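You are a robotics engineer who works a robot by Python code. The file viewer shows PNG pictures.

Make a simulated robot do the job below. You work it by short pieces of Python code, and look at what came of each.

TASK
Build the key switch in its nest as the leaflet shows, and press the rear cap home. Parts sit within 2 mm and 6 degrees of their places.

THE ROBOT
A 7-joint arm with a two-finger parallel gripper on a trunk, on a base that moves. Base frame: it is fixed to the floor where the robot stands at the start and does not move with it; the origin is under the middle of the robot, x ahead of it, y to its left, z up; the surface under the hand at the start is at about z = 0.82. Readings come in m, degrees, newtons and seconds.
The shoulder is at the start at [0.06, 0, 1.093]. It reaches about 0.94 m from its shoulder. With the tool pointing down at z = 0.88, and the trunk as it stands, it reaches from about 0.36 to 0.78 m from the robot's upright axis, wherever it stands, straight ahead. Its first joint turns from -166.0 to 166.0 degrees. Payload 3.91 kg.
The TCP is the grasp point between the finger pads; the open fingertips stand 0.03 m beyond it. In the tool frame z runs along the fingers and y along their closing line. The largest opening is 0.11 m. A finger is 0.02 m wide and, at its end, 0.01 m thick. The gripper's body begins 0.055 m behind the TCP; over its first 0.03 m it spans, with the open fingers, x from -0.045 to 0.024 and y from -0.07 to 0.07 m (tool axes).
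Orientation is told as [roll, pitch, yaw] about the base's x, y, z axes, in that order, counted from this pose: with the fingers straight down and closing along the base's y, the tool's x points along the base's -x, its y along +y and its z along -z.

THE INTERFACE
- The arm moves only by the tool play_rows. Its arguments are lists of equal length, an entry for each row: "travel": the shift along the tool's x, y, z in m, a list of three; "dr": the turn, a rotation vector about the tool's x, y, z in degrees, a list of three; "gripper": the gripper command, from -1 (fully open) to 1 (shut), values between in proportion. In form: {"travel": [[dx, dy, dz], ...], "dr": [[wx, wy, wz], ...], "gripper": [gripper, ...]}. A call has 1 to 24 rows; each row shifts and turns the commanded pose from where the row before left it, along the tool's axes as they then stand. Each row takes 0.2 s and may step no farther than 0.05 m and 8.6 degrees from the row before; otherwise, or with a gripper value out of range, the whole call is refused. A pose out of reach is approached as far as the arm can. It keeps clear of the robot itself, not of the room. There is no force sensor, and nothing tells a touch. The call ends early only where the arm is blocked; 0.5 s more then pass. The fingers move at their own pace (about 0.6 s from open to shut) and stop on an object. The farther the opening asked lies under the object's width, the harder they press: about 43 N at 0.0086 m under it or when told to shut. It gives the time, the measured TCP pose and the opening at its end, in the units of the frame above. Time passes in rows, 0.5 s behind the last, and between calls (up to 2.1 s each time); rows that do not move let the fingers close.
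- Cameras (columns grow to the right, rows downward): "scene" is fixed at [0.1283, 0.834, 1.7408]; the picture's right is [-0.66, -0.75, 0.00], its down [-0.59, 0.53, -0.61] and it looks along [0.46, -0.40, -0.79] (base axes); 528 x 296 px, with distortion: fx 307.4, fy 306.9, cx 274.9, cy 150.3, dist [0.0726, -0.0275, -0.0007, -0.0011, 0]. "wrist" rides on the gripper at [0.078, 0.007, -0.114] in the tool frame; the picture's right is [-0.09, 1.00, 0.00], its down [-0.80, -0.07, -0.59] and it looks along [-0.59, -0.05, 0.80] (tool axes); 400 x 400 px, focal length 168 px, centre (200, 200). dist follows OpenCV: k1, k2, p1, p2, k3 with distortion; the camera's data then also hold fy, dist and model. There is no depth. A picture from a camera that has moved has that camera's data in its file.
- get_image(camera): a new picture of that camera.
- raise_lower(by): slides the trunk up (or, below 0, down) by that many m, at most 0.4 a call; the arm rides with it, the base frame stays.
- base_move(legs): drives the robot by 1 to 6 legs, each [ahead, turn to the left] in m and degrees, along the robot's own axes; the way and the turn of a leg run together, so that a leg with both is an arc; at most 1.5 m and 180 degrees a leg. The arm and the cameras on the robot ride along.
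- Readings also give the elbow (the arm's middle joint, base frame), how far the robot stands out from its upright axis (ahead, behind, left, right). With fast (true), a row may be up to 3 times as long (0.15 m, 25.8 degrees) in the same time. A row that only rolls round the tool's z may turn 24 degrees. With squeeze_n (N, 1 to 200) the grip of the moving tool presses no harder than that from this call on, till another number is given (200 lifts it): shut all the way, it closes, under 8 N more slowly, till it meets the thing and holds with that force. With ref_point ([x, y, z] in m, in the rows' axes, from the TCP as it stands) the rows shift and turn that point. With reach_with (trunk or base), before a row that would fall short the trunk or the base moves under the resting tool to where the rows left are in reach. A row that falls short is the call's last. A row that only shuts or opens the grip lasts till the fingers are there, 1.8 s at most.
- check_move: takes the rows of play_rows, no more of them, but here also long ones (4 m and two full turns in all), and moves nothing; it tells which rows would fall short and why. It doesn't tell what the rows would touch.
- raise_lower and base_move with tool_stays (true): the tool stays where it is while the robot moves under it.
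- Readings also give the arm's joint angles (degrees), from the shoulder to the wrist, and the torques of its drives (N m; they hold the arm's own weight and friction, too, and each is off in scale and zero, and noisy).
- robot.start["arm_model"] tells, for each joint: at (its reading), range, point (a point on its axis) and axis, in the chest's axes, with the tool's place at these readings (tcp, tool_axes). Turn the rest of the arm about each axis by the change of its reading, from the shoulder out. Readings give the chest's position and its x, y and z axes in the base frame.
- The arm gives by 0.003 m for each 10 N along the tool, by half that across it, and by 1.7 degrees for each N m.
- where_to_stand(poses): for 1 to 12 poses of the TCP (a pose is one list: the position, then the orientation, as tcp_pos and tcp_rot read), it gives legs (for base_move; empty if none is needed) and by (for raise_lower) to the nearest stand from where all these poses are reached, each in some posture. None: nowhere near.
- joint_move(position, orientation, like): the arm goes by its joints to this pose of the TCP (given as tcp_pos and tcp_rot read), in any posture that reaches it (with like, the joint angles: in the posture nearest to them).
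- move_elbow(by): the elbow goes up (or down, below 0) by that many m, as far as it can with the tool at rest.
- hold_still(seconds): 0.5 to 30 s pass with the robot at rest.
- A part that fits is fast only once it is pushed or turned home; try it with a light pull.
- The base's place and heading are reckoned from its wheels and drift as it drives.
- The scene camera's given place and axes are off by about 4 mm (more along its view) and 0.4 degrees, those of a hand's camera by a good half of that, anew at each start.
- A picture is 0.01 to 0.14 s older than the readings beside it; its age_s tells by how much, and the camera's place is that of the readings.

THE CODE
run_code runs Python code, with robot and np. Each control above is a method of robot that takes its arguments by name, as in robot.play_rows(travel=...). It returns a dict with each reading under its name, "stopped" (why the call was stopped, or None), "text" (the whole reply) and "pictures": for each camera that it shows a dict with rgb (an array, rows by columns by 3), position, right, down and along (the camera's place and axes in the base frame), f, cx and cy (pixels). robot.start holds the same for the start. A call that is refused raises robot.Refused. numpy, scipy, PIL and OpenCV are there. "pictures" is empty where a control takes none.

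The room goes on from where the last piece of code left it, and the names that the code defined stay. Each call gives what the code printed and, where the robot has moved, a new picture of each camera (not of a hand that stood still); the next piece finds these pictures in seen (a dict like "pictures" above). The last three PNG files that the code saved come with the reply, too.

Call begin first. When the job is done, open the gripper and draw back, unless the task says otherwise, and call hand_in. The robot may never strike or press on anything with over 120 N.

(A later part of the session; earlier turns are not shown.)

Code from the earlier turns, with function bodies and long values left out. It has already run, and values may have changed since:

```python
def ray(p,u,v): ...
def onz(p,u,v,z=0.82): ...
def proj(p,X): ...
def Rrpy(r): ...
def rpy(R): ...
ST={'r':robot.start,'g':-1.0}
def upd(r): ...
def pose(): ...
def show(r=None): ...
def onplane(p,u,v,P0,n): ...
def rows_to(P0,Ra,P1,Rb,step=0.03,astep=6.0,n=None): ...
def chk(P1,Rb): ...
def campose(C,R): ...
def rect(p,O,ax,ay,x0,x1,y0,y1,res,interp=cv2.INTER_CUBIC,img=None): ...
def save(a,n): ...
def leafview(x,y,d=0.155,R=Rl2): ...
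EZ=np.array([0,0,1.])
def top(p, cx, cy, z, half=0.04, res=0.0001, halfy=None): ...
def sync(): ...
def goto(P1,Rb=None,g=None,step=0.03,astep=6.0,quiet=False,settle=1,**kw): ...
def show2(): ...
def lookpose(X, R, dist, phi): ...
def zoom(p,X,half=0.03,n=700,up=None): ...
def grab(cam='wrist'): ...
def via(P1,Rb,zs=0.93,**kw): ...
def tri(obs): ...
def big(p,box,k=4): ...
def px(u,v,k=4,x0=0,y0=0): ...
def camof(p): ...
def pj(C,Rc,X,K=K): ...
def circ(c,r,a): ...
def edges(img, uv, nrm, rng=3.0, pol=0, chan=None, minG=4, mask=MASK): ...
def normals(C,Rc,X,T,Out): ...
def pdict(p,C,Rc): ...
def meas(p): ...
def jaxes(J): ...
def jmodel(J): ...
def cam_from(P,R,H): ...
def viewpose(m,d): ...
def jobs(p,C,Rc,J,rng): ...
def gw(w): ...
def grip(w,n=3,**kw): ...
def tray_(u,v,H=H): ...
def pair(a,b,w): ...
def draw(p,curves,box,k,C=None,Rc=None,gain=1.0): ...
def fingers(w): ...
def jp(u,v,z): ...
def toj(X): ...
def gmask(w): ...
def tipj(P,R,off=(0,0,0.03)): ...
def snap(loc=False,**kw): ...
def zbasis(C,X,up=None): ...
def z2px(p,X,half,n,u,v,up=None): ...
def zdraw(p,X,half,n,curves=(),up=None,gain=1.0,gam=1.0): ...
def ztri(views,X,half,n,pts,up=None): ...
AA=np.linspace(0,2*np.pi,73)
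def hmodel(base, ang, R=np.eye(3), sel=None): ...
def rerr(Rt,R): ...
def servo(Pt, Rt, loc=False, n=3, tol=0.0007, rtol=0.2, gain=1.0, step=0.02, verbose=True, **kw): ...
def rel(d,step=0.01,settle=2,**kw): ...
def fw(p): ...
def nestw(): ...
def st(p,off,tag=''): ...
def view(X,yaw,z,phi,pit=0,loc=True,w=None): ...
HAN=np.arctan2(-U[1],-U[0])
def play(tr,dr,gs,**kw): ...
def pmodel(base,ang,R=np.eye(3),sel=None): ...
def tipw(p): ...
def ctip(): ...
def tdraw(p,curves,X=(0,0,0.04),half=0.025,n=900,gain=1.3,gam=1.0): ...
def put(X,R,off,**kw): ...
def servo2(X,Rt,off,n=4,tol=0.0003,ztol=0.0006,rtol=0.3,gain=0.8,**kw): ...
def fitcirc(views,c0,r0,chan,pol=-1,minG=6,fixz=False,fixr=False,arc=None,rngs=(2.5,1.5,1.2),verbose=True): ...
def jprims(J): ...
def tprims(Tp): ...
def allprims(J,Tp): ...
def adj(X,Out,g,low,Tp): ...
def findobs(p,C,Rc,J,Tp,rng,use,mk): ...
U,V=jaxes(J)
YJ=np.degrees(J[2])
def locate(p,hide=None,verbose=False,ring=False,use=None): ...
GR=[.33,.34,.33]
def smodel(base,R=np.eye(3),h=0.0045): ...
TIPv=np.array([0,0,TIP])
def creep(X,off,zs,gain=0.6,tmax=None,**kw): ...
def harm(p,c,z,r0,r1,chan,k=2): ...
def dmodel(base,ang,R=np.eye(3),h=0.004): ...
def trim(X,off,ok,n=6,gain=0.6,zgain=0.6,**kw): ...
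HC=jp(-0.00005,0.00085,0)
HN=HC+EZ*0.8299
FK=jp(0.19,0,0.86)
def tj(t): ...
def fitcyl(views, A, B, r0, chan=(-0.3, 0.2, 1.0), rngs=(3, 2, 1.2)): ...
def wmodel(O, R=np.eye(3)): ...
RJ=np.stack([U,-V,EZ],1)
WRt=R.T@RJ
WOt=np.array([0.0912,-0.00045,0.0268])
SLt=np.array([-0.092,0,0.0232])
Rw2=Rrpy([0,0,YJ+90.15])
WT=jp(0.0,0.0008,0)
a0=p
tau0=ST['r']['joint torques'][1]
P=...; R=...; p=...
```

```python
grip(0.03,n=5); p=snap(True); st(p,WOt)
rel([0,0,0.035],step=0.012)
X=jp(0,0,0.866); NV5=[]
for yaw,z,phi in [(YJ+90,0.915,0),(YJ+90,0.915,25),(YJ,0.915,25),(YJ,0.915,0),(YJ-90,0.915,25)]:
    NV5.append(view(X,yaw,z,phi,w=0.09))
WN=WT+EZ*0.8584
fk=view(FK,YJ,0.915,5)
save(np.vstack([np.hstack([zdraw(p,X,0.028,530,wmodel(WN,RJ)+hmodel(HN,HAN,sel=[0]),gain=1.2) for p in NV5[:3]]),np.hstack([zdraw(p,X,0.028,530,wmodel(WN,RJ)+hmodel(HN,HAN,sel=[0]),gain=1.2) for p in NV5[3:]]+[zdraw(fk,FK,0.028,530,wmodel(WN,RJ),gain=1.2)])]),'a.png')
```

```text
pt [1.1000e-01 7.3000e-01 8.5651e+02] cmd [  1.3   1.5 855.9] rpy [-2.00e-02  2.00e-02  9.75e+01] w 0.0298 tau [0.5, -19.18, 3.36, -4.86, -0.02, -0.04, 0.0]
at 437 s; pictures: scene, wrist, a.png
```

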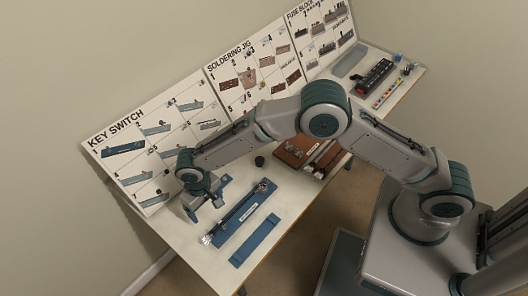

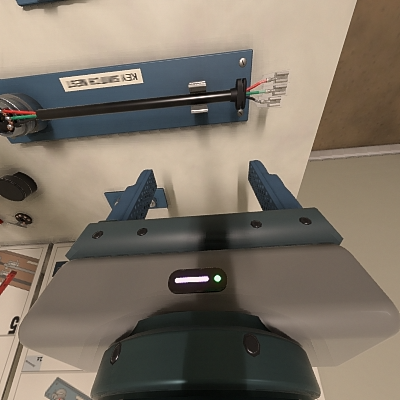

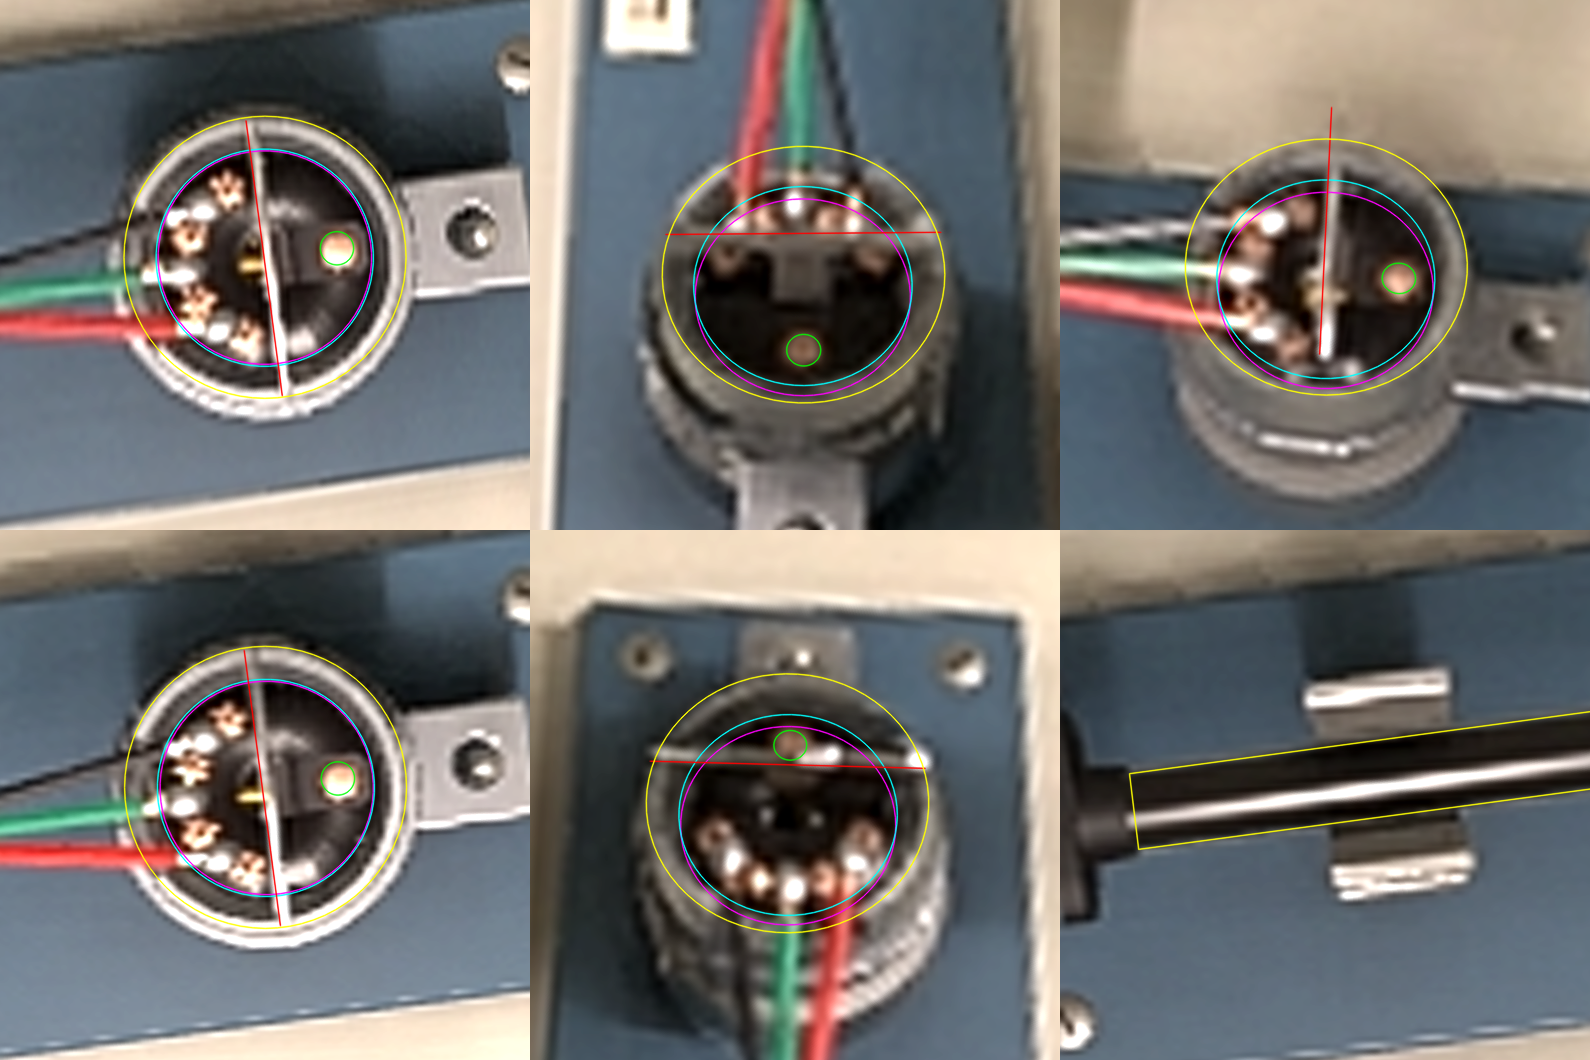

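```python
CX=np.array([0.658,0.437,0.832]); KV=[]
goto([0.62,0.50,0.94],Rrpy([0,0,YJ]),g=gw(0.11),quiet=True,squeeze_n=200)
for yaw,z,phi,pit in [(15,0.915,0,0),(15,0.91,28,0),(20,0.91,15,-18),(60,0.91,28,0),(-30,0.91,28,0),(-70,0.91,10,0)]:
    KV.append(view(CX,yaw,z,phi,pit)); print((KV[-1]['sd'][:3]*1000).round(2),ST['r']['joint angles'])
save(np.vstack([np.hstack([zdraw(p,CX,0.03,530,gain=1.3,gam=0.7) for p in KV[i:i+3]]) for i in (0,3)]),'a.png')
```

```text
[0.15 0.23 0.31] [14.3, 48.7, 12.6, 81.3, -12.0, 51.3, 10.0]
[0.12 0.14 0.25] [15.3, 37.6, 12.0, 105.4, -11.7, 38.1, 11.9]
[0.12 0.16 0.27] [14.3, 35.2, 9.7, 112.5, -16.4, 15.6, 11.3]
[0.19 0.3  0.37] [27.0, 41.0, 25.9, 102.8, -25.5, 42.1, -24.0]
[0.12 0.1  0.18] [5.7, 37.2, 2.5, 104.7, -2.2, 38.2, 51.7]
[0.21 0.13 0.46] [5.3, 39.3, -6.7, 100.9, 6.7, 40.3, 78.0]
at 451 s; pictures: scene, wrist, a.png
```

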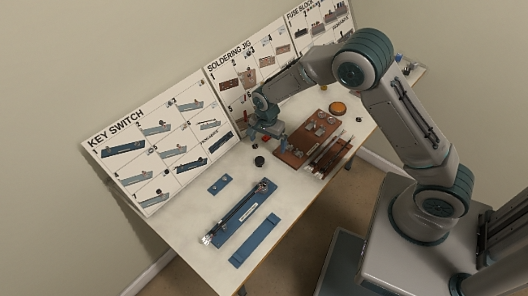

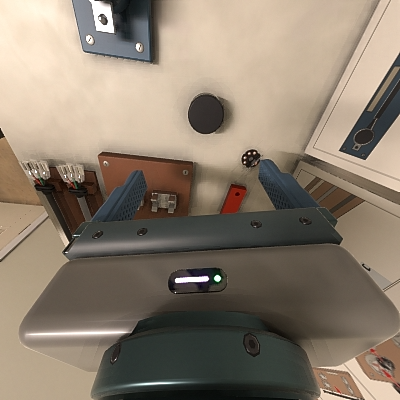

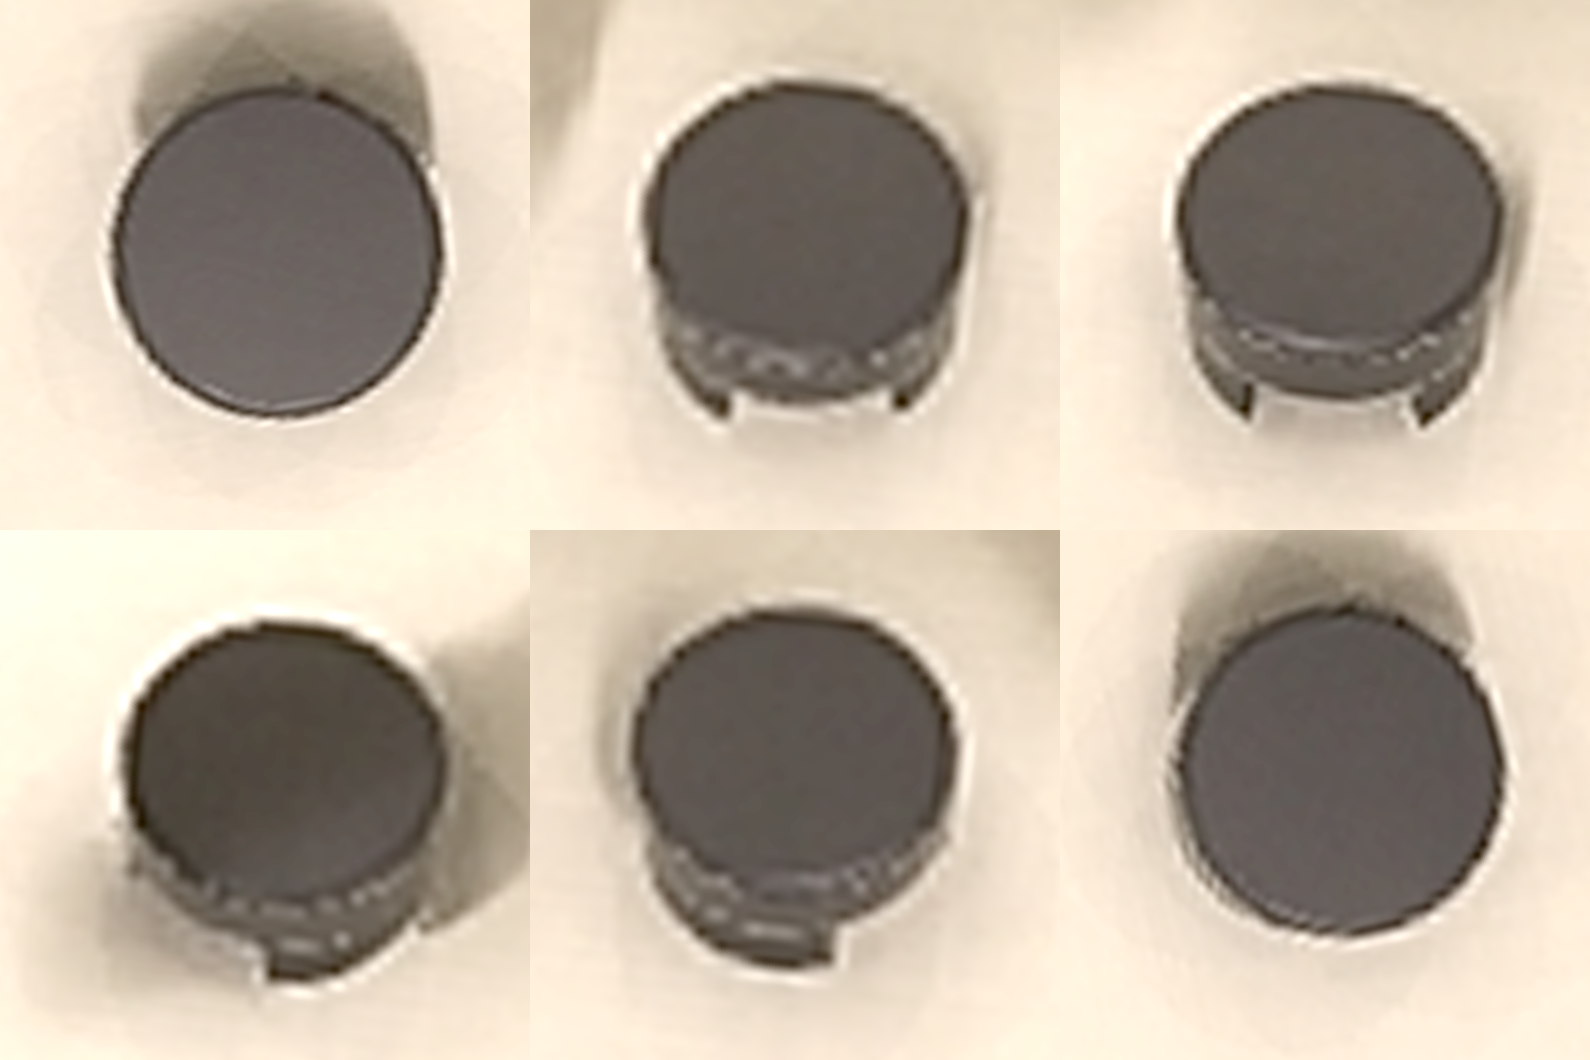

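```python
ca=ztri(KV,CX,0.03,530,{1:(728,420),2:(1250,424),4:(833,962)}); cb=ztri(KV,CX,0.03,530,{1:(901,413),2:(1423,429),3:(267,981)})
print(ca,cb)
print(ztri(KV,CX,0.03,530,{0:(277,252),1:(808,218),2:(1340,214),3:(285,760),4:(796,745),5:(1343,768)}))
ct=fitcirc([KV[0],KV[5]],[0.6595,0.4357,0.841],0.0172,GR,pol=1,fixz=True)
d=cb[0]-ca[0]; print('notch dir',np.degrees(np.arctan2(d[1],d[0]))-90+360,'width',np.linalg.norm(d))
mid=(ca[0]+cb[0])/2-ct[:3]; print(np.degrees(np.arctan2(mid[1],mid[0]))+360)
def cmodel(base,ang,R=np.eye(3),h=0.022,r_=0.0174,na=np.radians(36)):
    t=ang+np.linspace(na,2*np.pi-na,60); t2=ang+np.linspace(-na,na,20)
    c=np.vstack([circ([0,0,0],r_,t),circ([0,0,0.0105],r_,t2)]); c=np.vstack([c,c[:1]])
    return [(np.array(base)+c@R.T,(255,0,255)),(np.array(base)+circ([0,0,h-0.001],r_,AA)@R.T,(0,255,255))]
CB=np.array([ct[0],ct[1],0.820]); CA=np.arctan2(mid[1],mid[0])
save(np.vstack([np.hstack([zdraw(p,CX,0.03,530,cmodel(CB,CA),gain=1.3,gam=0.7) for p in KV[i:i+3]]) for i in (0,3)]),'a.png')
```

```text
(array([0.64287043, 0.44029336, 0.81833879]), [[-0.1, -0.2], [0.1, 0.3], [0.0, -0.1]]) (array([0.64998869, 0.42162795, 0.81802231]), [[0.1, -0.0], [0.1, 0.4], [0.0, -0.3]])
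(array([0.65988725, 0.43596165, 0.84016003]), [[0.4, 0.8], [-0.1, -0.0], [-0.0, -0.1], [0.0, -0.0], [0.1, 0.1], [-0.6, 0.1]])
circle [0.65948 0.43564 0.841   0.01811] jig [-80.97  85.23 841.  ] n [63, 59] med 0.18
notch dir 200.87489598168253 width 0.019979172772230196
199.70467144436586
at 451 s; pictures: a.png
```

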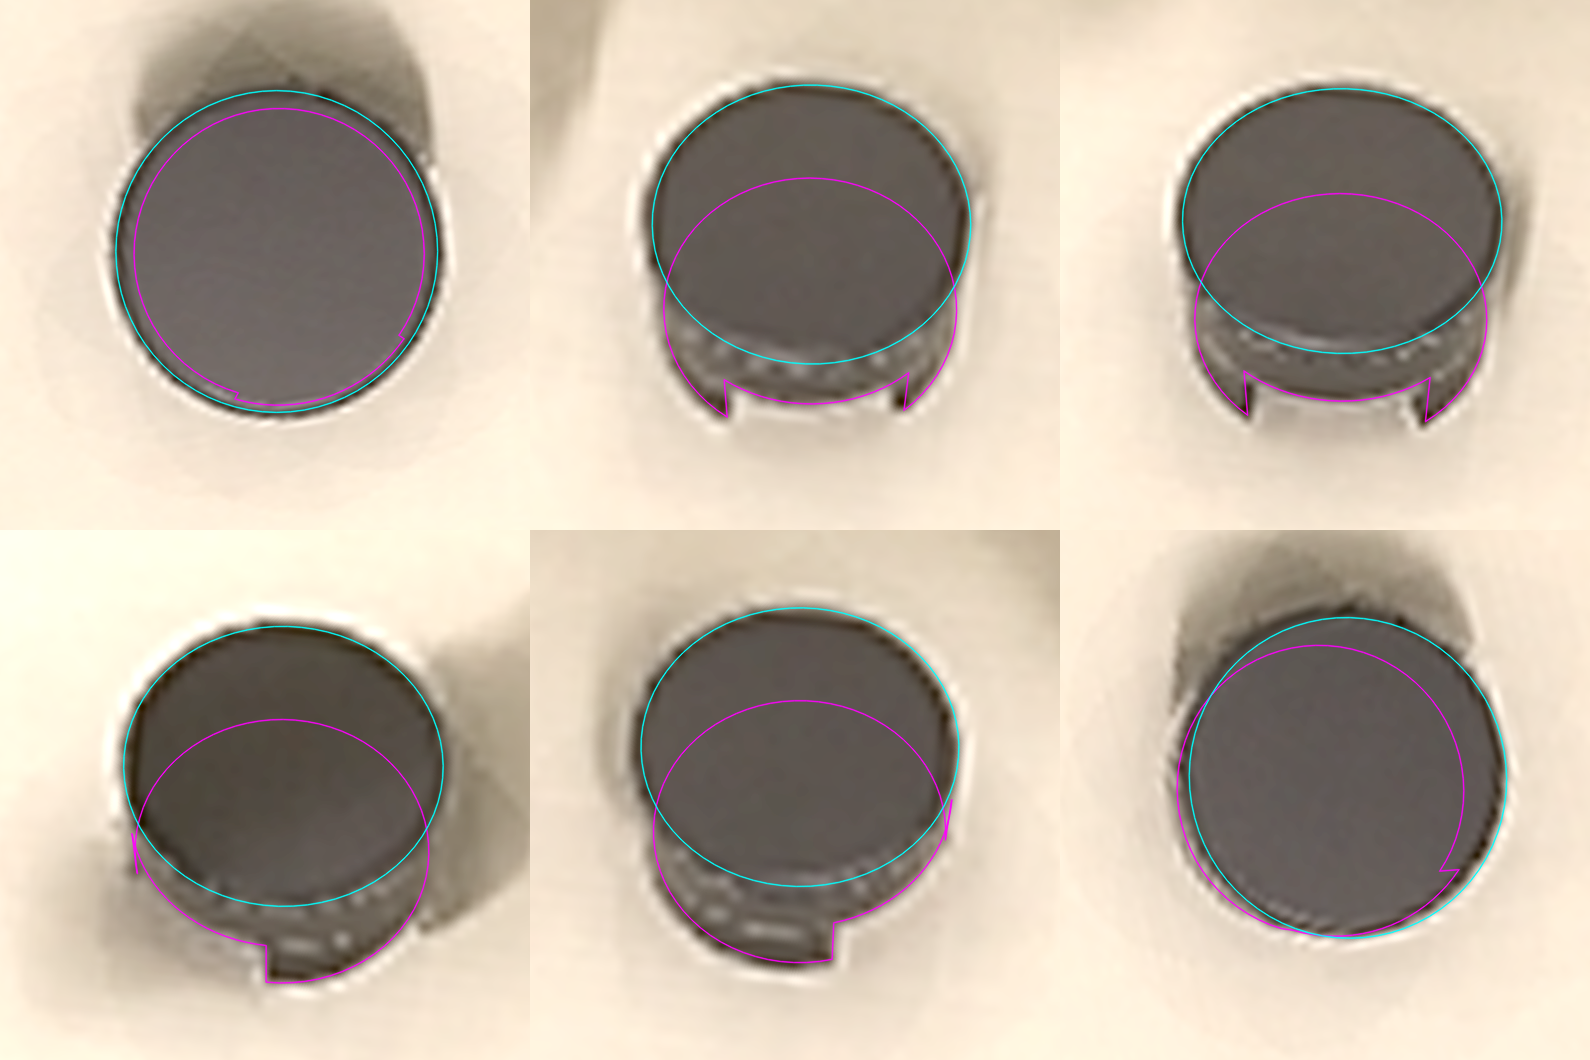

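```python
CB=np.array([0.6596,0.4358,0.820]); CA=np.radians(200.3); Rc_=Rrpy([0,0,20.3])
cm=lambda b,a,R=np.eye(3): cmodel(b,a,R,r_=0.0179,na=np.radians(34.5))
put([CB[0],CB[1],0.875],Rc_,TIPv,g=gw(0.052),quiet=True)
put([CB[0],CB[1],0.857],Rc_,TIPv,quiet=True,step=0.01,settle=2)
p=servo2([CB[0],CB[1],0.852],Rc_,TIPv,n=3,tol=0.0007,rtol=0.35,verbose=True); a0=p
p=creep(CB,TIPv,[0.840,0.832,0.8275],gain=0.4,tmax=2.0)
p=trim([CB[0],CB[1],0.827],TIPv,lambda e:abs(e[1])<0.5 and abs(e[0])<0.8 and abs(e[2])<1.2,n=6,gain=0.4)
save(np.hstack([zdraw(q,CB+[0,0,0.012],0.04,800,cm(CB,CA)+fw(q),gain=1.3,gam=0.7,up=EZ) for q in (a0,p)]),'a.png')
```

```text
n 83 med 0.1 d [-0.07  0.44 -0.54] sd [0.1  0.1  0.18]
  pt [-82.87  85.05 857.1 ] e [ 2.05  0.32 -5.1 ] deg [-0.05 -0.13  0.13] w 0.0515 tau [0.13, -20.41, 1.54, -5.34, 0.02, -0.06]
n 83 med 0.14 d [-0.31 -0.66 -0.64] sd [0.1  0.1  0.18]
  pt [-81.19  85.29 854.47] e [ 0.37  0.08 -2.47] deg [-0.05 -0.15  0.12] w 0.0515 tau [0.12, -19.82, 1.48, -5.33, -0.04, -0.14]
n 82 med 0.11 d [ 0.3  -0.02 -0.41] sd [0.09 0.1  0.18]
  pt [-80.7   85.66 851.75] e [-0.12 -0.29  0.25] deg [-0.04 -0.15  0.14] w 0.0515 tau [0.5, -19.89, 1.5, -5.19, -0.07, -0.16]
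  z 841.14 e uv [-0.54 -0.43] rpy [ 0.09  0.14 20.16] w 0.0515 tau [0.43, -20.62, 1.53, -5.27, -0.01, -0.05]
  z 831.69 e uv [-0.4  -0.17] rpy [ 0.1   0.12 20.14] w 0.0515 tau [0.42, -20.61, 1.8, -5.03, -0.02, -0.12]
  z 827.56 e uv [-0.06  0.36] rpy [ 0.12  0.11 20.12] w 0.0515 tau [0.62, -20.5, 1.6, -5.0, -0.03, -0.05]
  e uvz [-0.07  0.37 -0.52] tool [-0.35 -0.15  0.52] rpy [ 0.12  0.11 20.11] tau [0.62, -20.5, 1.6, -5.0, -0.03, -0.05]
at 460 s; pictures: scene, wrist, a.png
```

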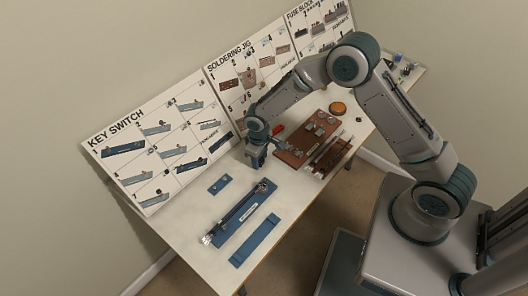

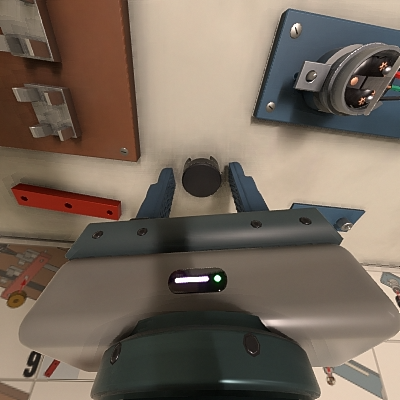

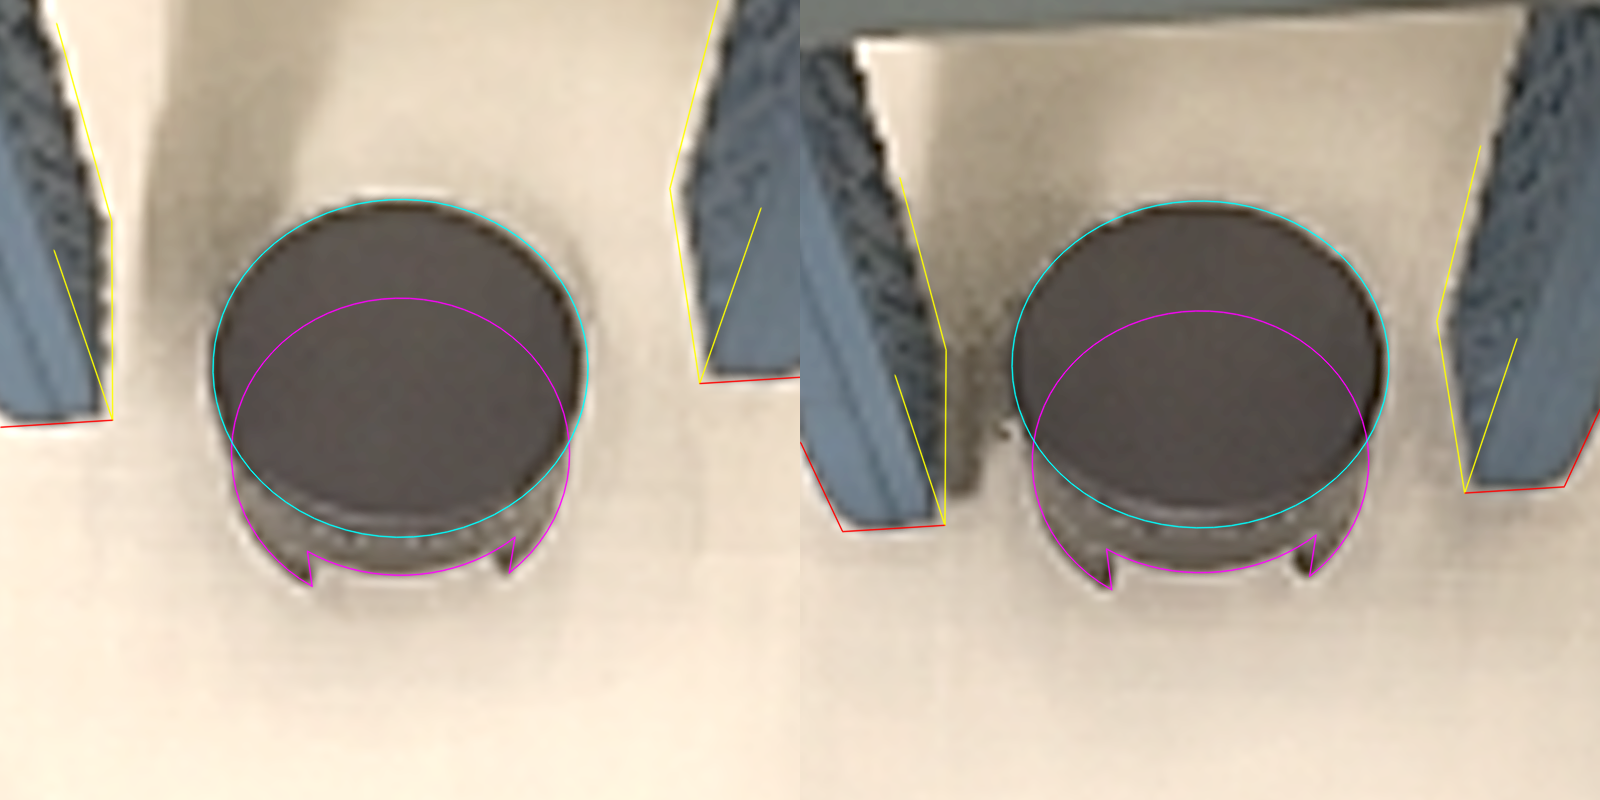

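```python
grip(0.040,n=2,squeeze_n=35); grip(0.0,n=5); p=snap(True); P,R=p['vis']; CBt=R.T@(CB-P); CRt=R.T.copy(); print(p['w'],CBt*1000); c0=p
rel([0,0,0.03],step=0.01); p=snap(True); c1=p
save(np.hstack([tdraw(q,cm(CBt,CA,CRt),X=CBt-[0,0,0.012],half=0.03,n=800,gain=1.3,gam=0.7) for q in (c0,c1)]),'b.png')
arc2=np.radians(YJ+90)+np.linspace(np.radians(50),np.radians(310),56)
for q in (NV5[0],NV5[3]): fitcirc([q],HC+EZ*0.8649,0.0137,GR,pol=1,fixz=True,arc=arc2,rngs=(1.5,1.0))
```

```text
0.0358 [-0.22068739 -0.26783409 38.15942231]
circle [0.56482 0.50523 0.8649  0.0137 ] jig [3.700e-01 4.500e-01 8.649e+02] n [56] med 0.05
circle [0.56476 0.5052  0.8649  0.01375] jig [3.500e-01 3.900e-01 8.649e+02] n [55] med 0.04
at 463 s; pictures: scene, wrist, b.png
```

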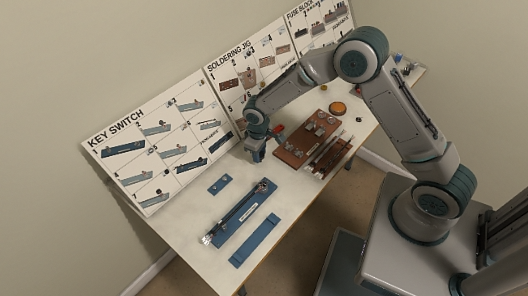

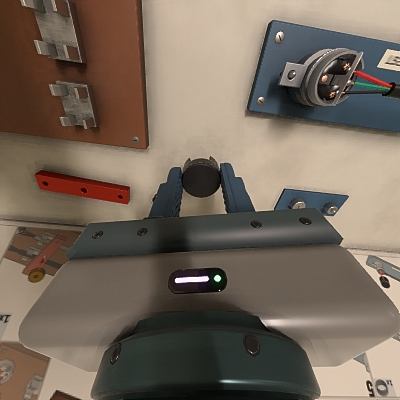

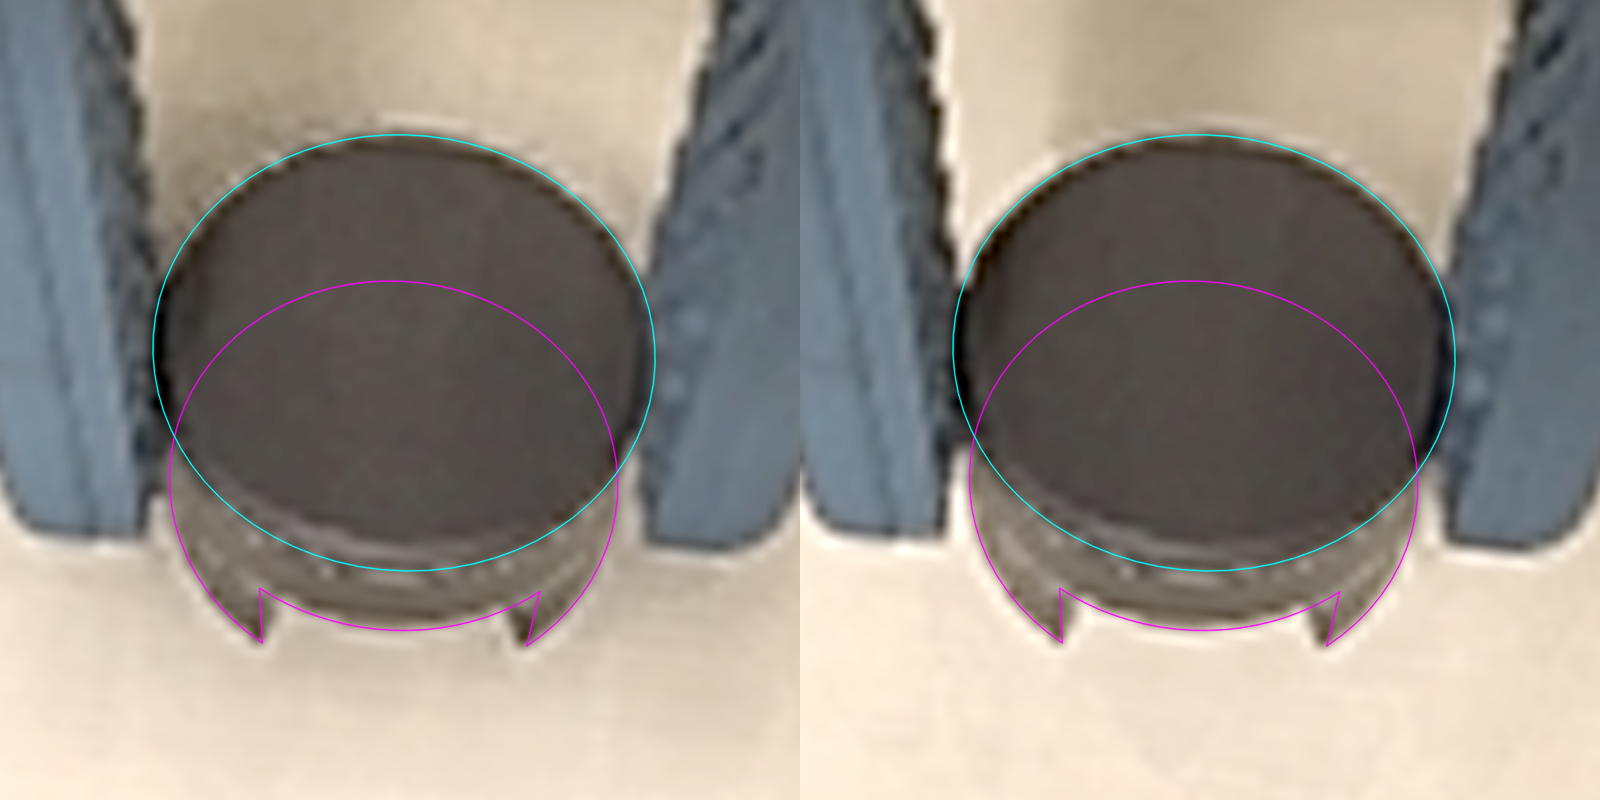

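```python
CBt=np.array([-0.0002,-0.00015,0.0382]); KT=jp(0.00035,0.00045,0); Rk=Rrpy([0,0,YJ-90]); HC=KT.copy(); HN=HC+EZ*0.8299
rel([0,0,0.05],step=0.015,settle=0)
put(KT+EZ*0.90,Rk,CBt,quiet=True,step=0.02)
put(KT+EZ*0.886,Rk,CBt,quiet=True,step=0.007,settle=2)
p=servo2(KT+EZ*0.881,Rk,CBt,n=4,tol=0.0006,rtol=0.3,verbose=True); a0=p
p=creep(KT,CBt,[0.877],gain=0.4,tmax=1.5)
p=trim(KT+EZ*0.8765,CBt,lambda e:np.hypot(e[0],e[1])<0.55 and abs(e[2])<1.0,n=6,gain=0.3,zgain=0.4)
p=creep(KT,CBt,[0.8725,0.869,0.867],gain=0.3,tmax=1.5)
p=trim(KT+EZ*0.8665,CBt,lambda e:np.hypot(e[0],e[1])<0.45 and abs(e[2])<1.0,n=8,gain=0.3,zgain=0.4)
save(np.hstack([zdraw(q,jp(0,0,0.872),0.035,800,cm(q['vis'][0]+q['vis'][1]@CBt,CA,q['vis'][1]@CRt)+hmodel(HN,HAN,sel=[2]),gain=1.3,gam=0.7,up=EZ) for q in (a0,p)]),'a.png')
```

```text
n 140 med 0.1 d [ 0.11 -0.39 -0.53] sd [0.11 0.11 0.14]
  pt [-1.9700e+00  8.6000e-01  8.8916e+02] e [ 2.32 -0.41 -8.16] deg [-0.01  0.11 -0.09] w 0.0358 tau [0.55, -17.67, -0.93, -5.37, -0.01, -0.04]
n 140 med 0.07 d [1.05 0.16 0.14] sd [0.11 0.11 0.14]
  pt [7.9000e-01 9.7000e-01 8.8134e+02] e [-0.44 -0.52 -0.34] deg [-0.01  0.13 -0.12] w 0.0358 tau [0.4, -17.25, -0.98, -5.44, -0.01, 0.0]
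n 140 med 0.09 d [ 0.61  0.06 -0.29] sd [0.11 0.11 0.14]
  pt [ 2.200e-01 -9.000e-02  8.813e+02] e [ 0.13  0.54 -0.3 ] deg [-0.01  0.12 -0.05] w 0.0358 tau [0.35, -17.49, -0.81, -5.4, -0.02, -0.01]
  z 876.88 e uv [0.9  0.48] rpy [  0.1   -0.   -82.39] w 0.0358 tau [0.05, -17.05, -1.09, -5.47, -0.02, -0.06]
  e uvz [ 0.9   0.49 -0.35] tool [0.9  0.49 0.35] rpy [  0.1    0.   -82.39] tau [0.05, -17.05, -1.09, -5.47, -0.02, -0.06]
  e uvz [ 0.83  0.43 -0.37] tool [0.83 0.43 0.37] rpy [  0.1    0.   -82.39] tau [0.31, -17.5, -0.91, -5.26, -0.01, -0.09]
  e uvz [ 0.6  -0.23 -0.24] tool [ 0.6  -0.23  0.24] rpy [ 1.000e-01  2.000e-02 -8.244e+01] tau [0.47, -17.65, -1.06, -5.33, 0.01, -0.05]
  e uvz [ 0.49 -0.29  0.86] tool [ 0.49 -0.29 -0.86] rpy [ 1.00e-01 -2.00e-02 -8.24e+01] tau [0.35, -17.84, -0.94, -5.25, 0.0, -0.07]
  e uvz [ 0.36 -0.38 -0.15] tool [ 0.36 -0.38  0.15] rpy [ 8.00e-02 -1.00e-02 -8.24e+01] tau [0.54, -17.24, -1.04, -5.4, -0.04, -0.11]
  z 872.35 e uv [-1.13 -0.6 ] rpy [ 1.200e-01  1.000e-02 -8.239e+01] w 0.0358 tau [0.41, -18.07, -0.83, -5.13, -0.02, -0.02]
  z 870.02 e uv [-0.54 -1.31] rpy [ 1.20e-01 -1.00e-02 -8.24e+01] w 0.0358 tau [0.17, -17.77, -1.02, -5.02, -0.05, -0.14]
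  z 866.77 e uv [-1.37 -0.7 ] rpy [ 1.200e-01  4.000e-02 -8.241e+01] w 0.0358 tau [0.41, -16.99, -0.85, -5.5, 0.02, -0.11]
  e uvz [-1.37 -0.7  -0.28] tool [-1.37 -0.7   0.28] rpy [ 1.200e-01  4.000e-02 -8.241e+01] tau [0.41, -16.99, -0.85, -5.5, 0.02, -0.11]
  e uvz [-1.05 -0.12  1.15] tool [-1.04 -0.12 -1.15] rpy [ 1.200e-01  5.000e-02 -8.243e+01] tau [0.31, -17.9, -1.01, -5.34, -0.01, -0.07]
  e uvz [-1.06 -0.19  1.1 ] tool [-1.06 -0.19 -1.1 ] rpy [ 1.300e-01  4.000e-02 -8.243e+01] tau [0.32, -17.62, -0.86, -5.09, -0.01, -0.11]
  e uvz [-0.5   0.51  0.19] tool [-0.5   0.51 -0.19] rpy [ 1.200e-01  1.000e-02 -8.241e+01] tau [0.34, -17.63, -1.0, -5.27, -0.03, -0.08]
  e uvz [ 0.13 -0.22 -0.79] tool [ 0.13 -0.22  0.79] rpy [ 1.100e-01  2.000e-02 -8.242e+01] tau [0.36, -17.67, -0.82, -5.0, -0.01, -0.06]
at 481 s; pictures: scene, wrist, a.png
```

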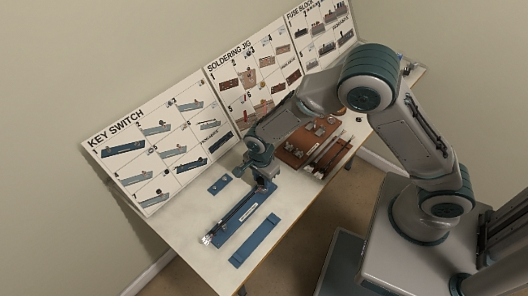

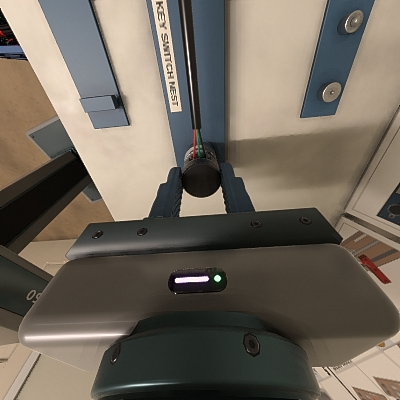

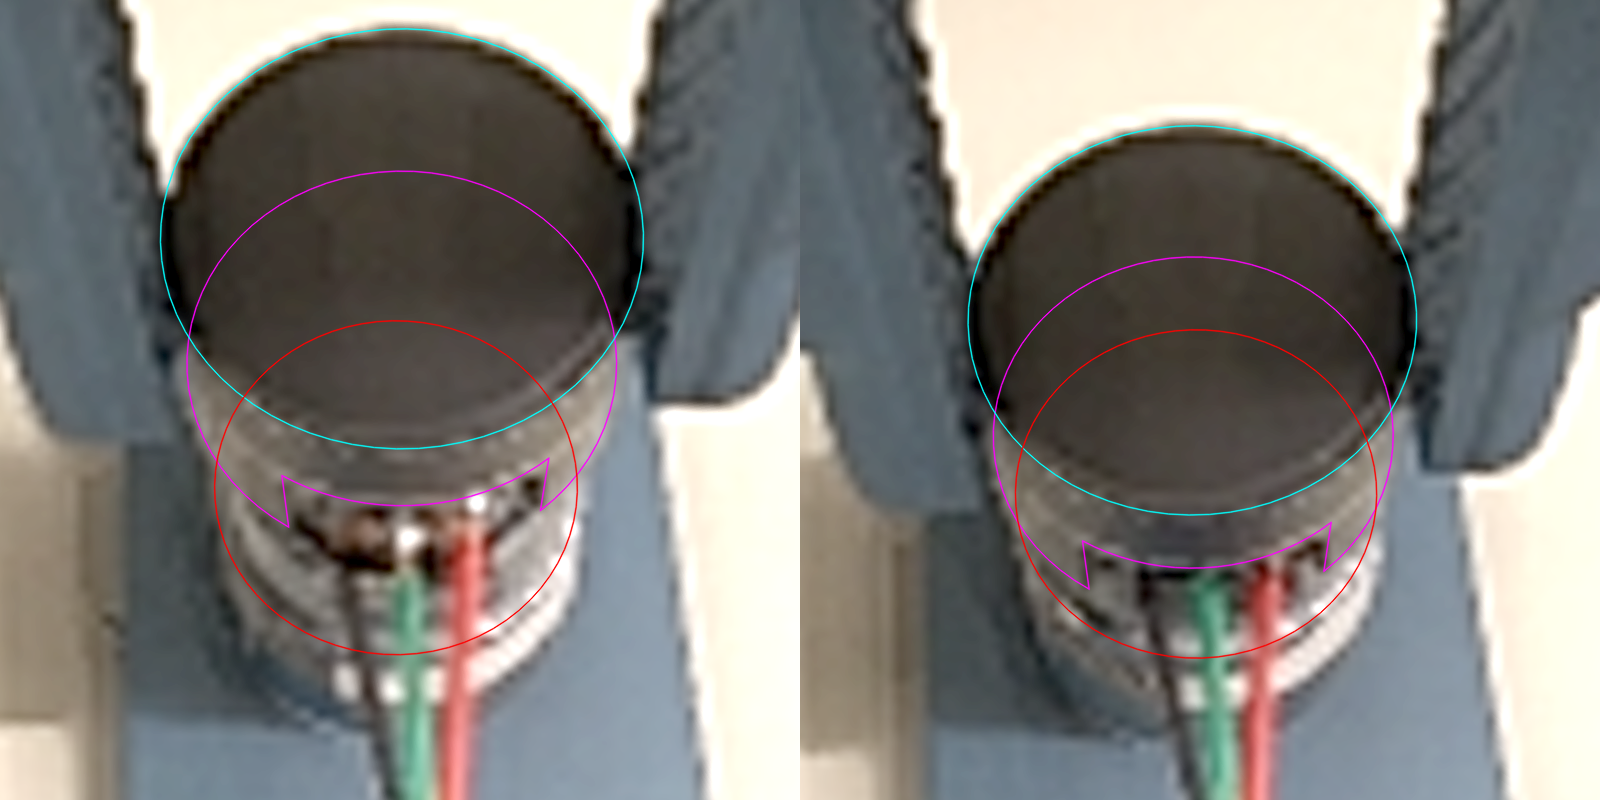

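```python
tau0=-17.7
for i in range(12):
    P,R=p['vis']; e=KT-(P+R@CBt)
    rel([0.25*e[0],0.25*e[1],-0.0013],settle=2); p=snap(True); st(p,CBt)
    if ST['r']['joint torques'][1]-tau0>3.5: break
save(np.hstack([zdraw(p,jp(0,0,0.865),0.035,800,cm(p['vis'][0]+p['vis'][1]@CBt,CA,p['vis'][1]@CRt)+hmodel(HN,HAN,sel=[2]),gain=1.3,gam=0.7,up=EZ),zdraw(p,jp(0,0,0.865),0.035,800,gain=1.3,gam=0.7,up=EZ)]),'a.png')
```

```text
pt [ 1.1500e+00 -4.0000e-02  8.6623e+02] cmd [  1.2  -0.9 863.9] rpy [ 6.000e-02 -5.000e-02 -8.242e+01] w 0.0358 tau [0.47, -17.71, -0.92, -5.1, 0.01, -0.11, -0.06]
 pt [4.3000e-01 6.5000e-01 8.6488e+02] cmd [ 1.000e+00 -7.000e-01  8.626e+02] rpy [ 1.30e-01  4.00e-02 -8.24e+01] w 0.0358 tau [0.24, -17.73, -0.98, -4.99, -0.04, -0.13, 0.01]
 pt [-4.0000e-02 -1.2000e-01  8.6379e+02] cmd [ 1.000e+00 -8.000e-01  8.613e+02] rpy [ 1.200e-01  2.000e-02 -8.242e+01] w 0.0358 tau [0.34, -17.44, -1.15, -4.87, -0.03, -0.02, 0.02]
 pt [ 1.0000e-01 -3.0000e-02  8.6251e+02] cmd [ 1.1e+00 -6.0e-01  8.6e+02] rpy [  0.11   0.   -82.4 ] w 0.0358 tau [0.27, -17.4, -0.82, -5.44, 0.0, -0.07, 0.0]
 pt [2.9000e-01 4.0000e-02 8.6078e+02] cmd [ 1.100e+00 -5.000e-01  8.587e+02] rpy [ 1.100e-01 -1.000e-02 -8.242e+01] w 0.0358 tau [0.39, -17.86, -0.96, -4.91, -0.02, -0.12, 0.01]
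 pt [ 7.0000e-02 -2.8000e-01  8.5894e+02] cmd [ 1.200e+00 -4.000e-01  8.574e+02] rpy [ 1.300e-01  1.000e-02 -8.241e+01] w 0.0358 tau [0.34, -17.61, -1.07, -5.28, -0.03, -0.03, 0.01]
 pt [ 1.3000e-01 -2.8000e-01  8.5782e+02] cmd [ 1.200e+00 -2.000e-01  8.561e+02] rpy [ 1.400e-01  2.000e-02 -8.239e+01] w 0.0358 tau [0.51, -18.15, -0.96, -4.94, -0.02, -0.09, -0.01]
 pt [9.4000e-01 5.1000e-01 8.5684e+02] cmd [ 1.300e+00 -1.000e-01  8.548e+02] rpy [ 1.000e-01 -1.000e-02 -8.242e+01] w 0.0358 tau [0.45, -18.07, -0.89, -4.8, 0.04, -0.12, -0.04]
 pt [7.9000e-01 2.7000e-01 8.5679e+02] cmd [ 1.100e+00 -1.000e-01  8.535e+02] rpy [ 2.000e-01  7.000e-02 -8.241e+01] w 0.0358 tau [0.29, -15.79, -0.88, -3.51, -0.05, 0.06, 0.01]
 pt [8.6000e-01 3.9000e-01 8.5673e+02] cmd [  1.   -0.  852.2] rpy [ 9.000e-02 -1.000e-02 -8.242e+01] w 0.0358 tau [0.31, -14.72, -0.73, -3.51, 0.03, -0.27, -0.03]
 pt [9.0000e-01 4.8000e-01 8.5686e+02] cmd [  0.9  -0.  850.9] rpy [-4.000e-02 -0.000e+00 -8.242e+01] w 0.0358 tau [0.6, -14.72, -1.46, -3.87, -0.24, -0.51, 0.03]
 pt [8.3000e-01 5.6000e-01 8.5689e+02] cmd [ 8.000e-01 -0.000e+00  8.496e+02] rpy [ -0.12  -0.   -82.47] w 0.0358 tau [0.58, -13.62, -1.44, -3.58, -0.18, -0.62, 0.04]
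at 490 s; pictures: scene, wrist, a.png
```

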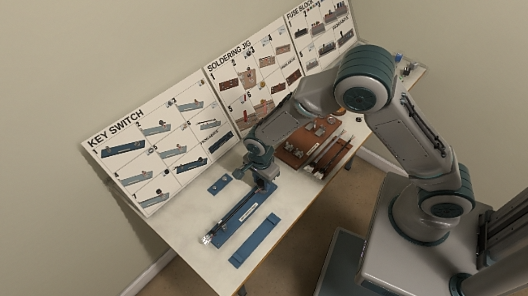

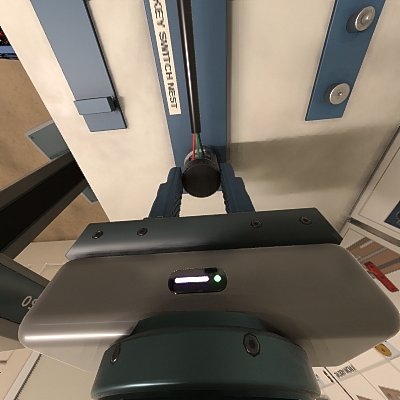

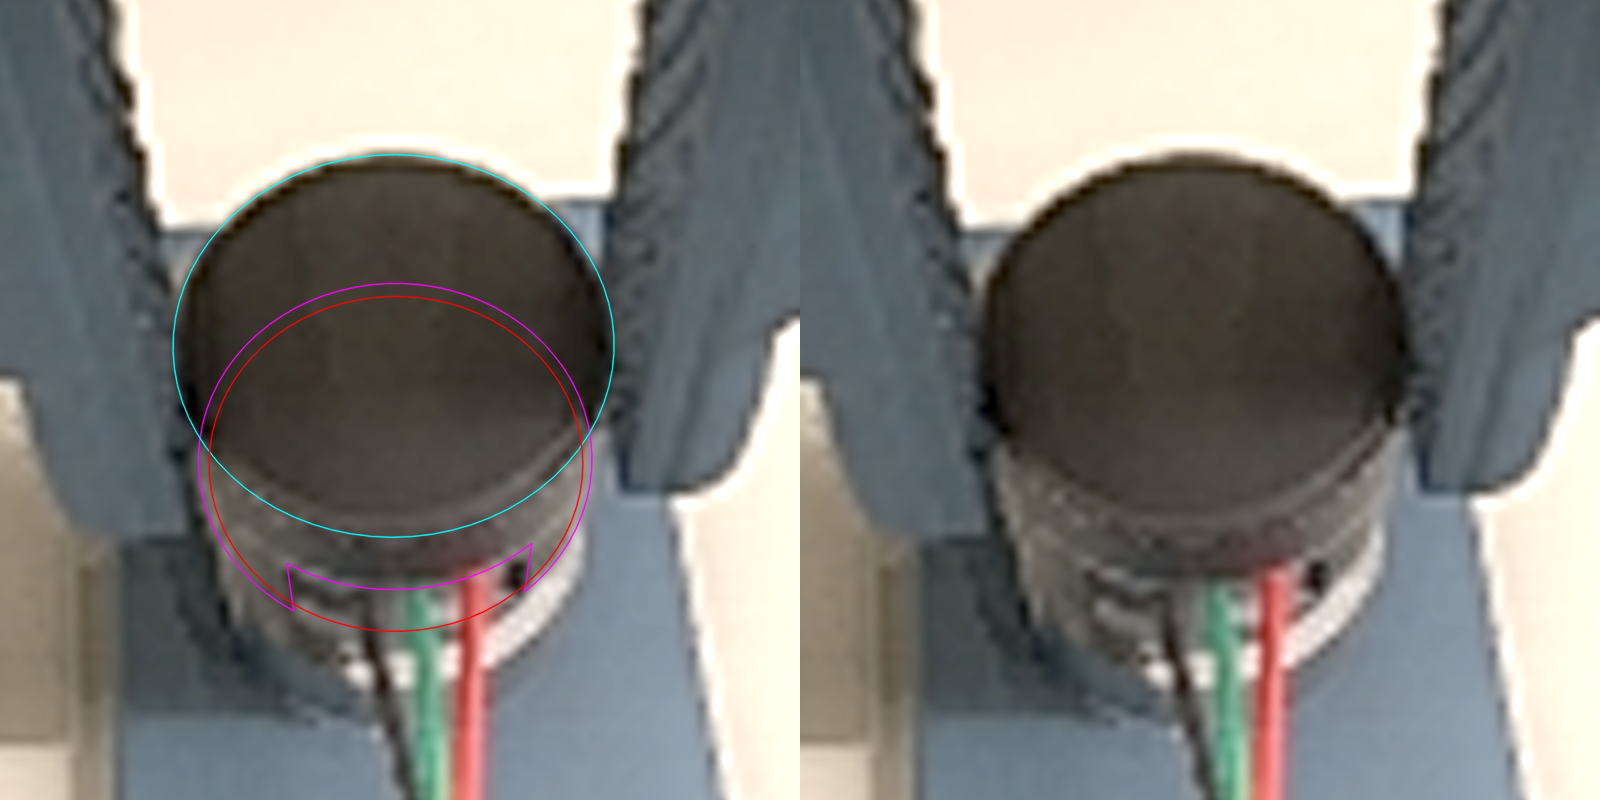

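```python
pp=[p]
for i in range(6):
    rel([0,0,-0.0015],settle=2); p=snap(True); st(p,CBt); pp.append(p)
    if toj(p['vis'][0]+p['vis'][1]@CBt)[2]<0.8557: break
save(np.hstack([tdraw(q,cm(CBt,CA,CRt),X=CBt-[0,0,0.008],half=0.03,n=800,gain=1.3,gam=0.7) for q in (pp[0],p)]),'b.png')
```

```text
pt [8.1000e-01 5.1000e-01 8.5677e+02] cmd [ 8.000e-01 -0.000e+00  8.481e+02] rpy [-3.000e-02 -4.000e-02 -8.249e+01] w 0.0358 tau [0.74, -13.05, -0.42, -3.08, 0.05, -0.57, -0.05]
 pt [6.500e-01 3.500e-01 8.568e+02] cmd [ 8.000e-01 -0.000e+00  8.466e+02] rpy [-1.000e-02  1.000e-01 -8.253e+01] w 0.0358 tau [0.86, -10.79, -1.29, -1.58, -0.28, -0.48, 0.02]
 pt [6.2000e-01 5.0000e-01 8.5682e+02] cmd [ 8.000e-01 -0.000e+00  8.451e+02] rpy [ 8.000e-02  9.000e-02 -8.246e+01] w 0.0358 tau [0.76, -8.92, -1.28, -1.53, -0.2, -1.05, 0.01]
 pt [5.7000e-01 4.7000e-01 8.5653e+02] cmd [ 8.000e-01 -0.000e+00  8.436e+02] rpy [  0.33   0.18 -82.41] w 0.0358 tau [1.36, -7.48, -1.28, -0.4, -0.25, -0.61, -0.01]
 pt [5.7000e-01 5.4000e-01 8.5591e+02] cmd [ 8.000e-01 -0.000e+00  8.421e+02] rpy [  0.39   0.27 -82.4 ] w 0.0358 tau [1.61, -5.73, -1.22, 0.28, -0.24, -0.57, -0.02]
 pt [5.7000e-01 5.1000e-01 8.5441e+02] cmd [ 8.000e-01 -0.000e+00  8.406e+02] rpy [  0.25   0.24 -82.43] w 0.0357 tau [1.26, -5.78, -0.86, -0.96, -0.16, -1.1, -0.02]
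at 494 s; pictures: scene, wrist, b.png
```

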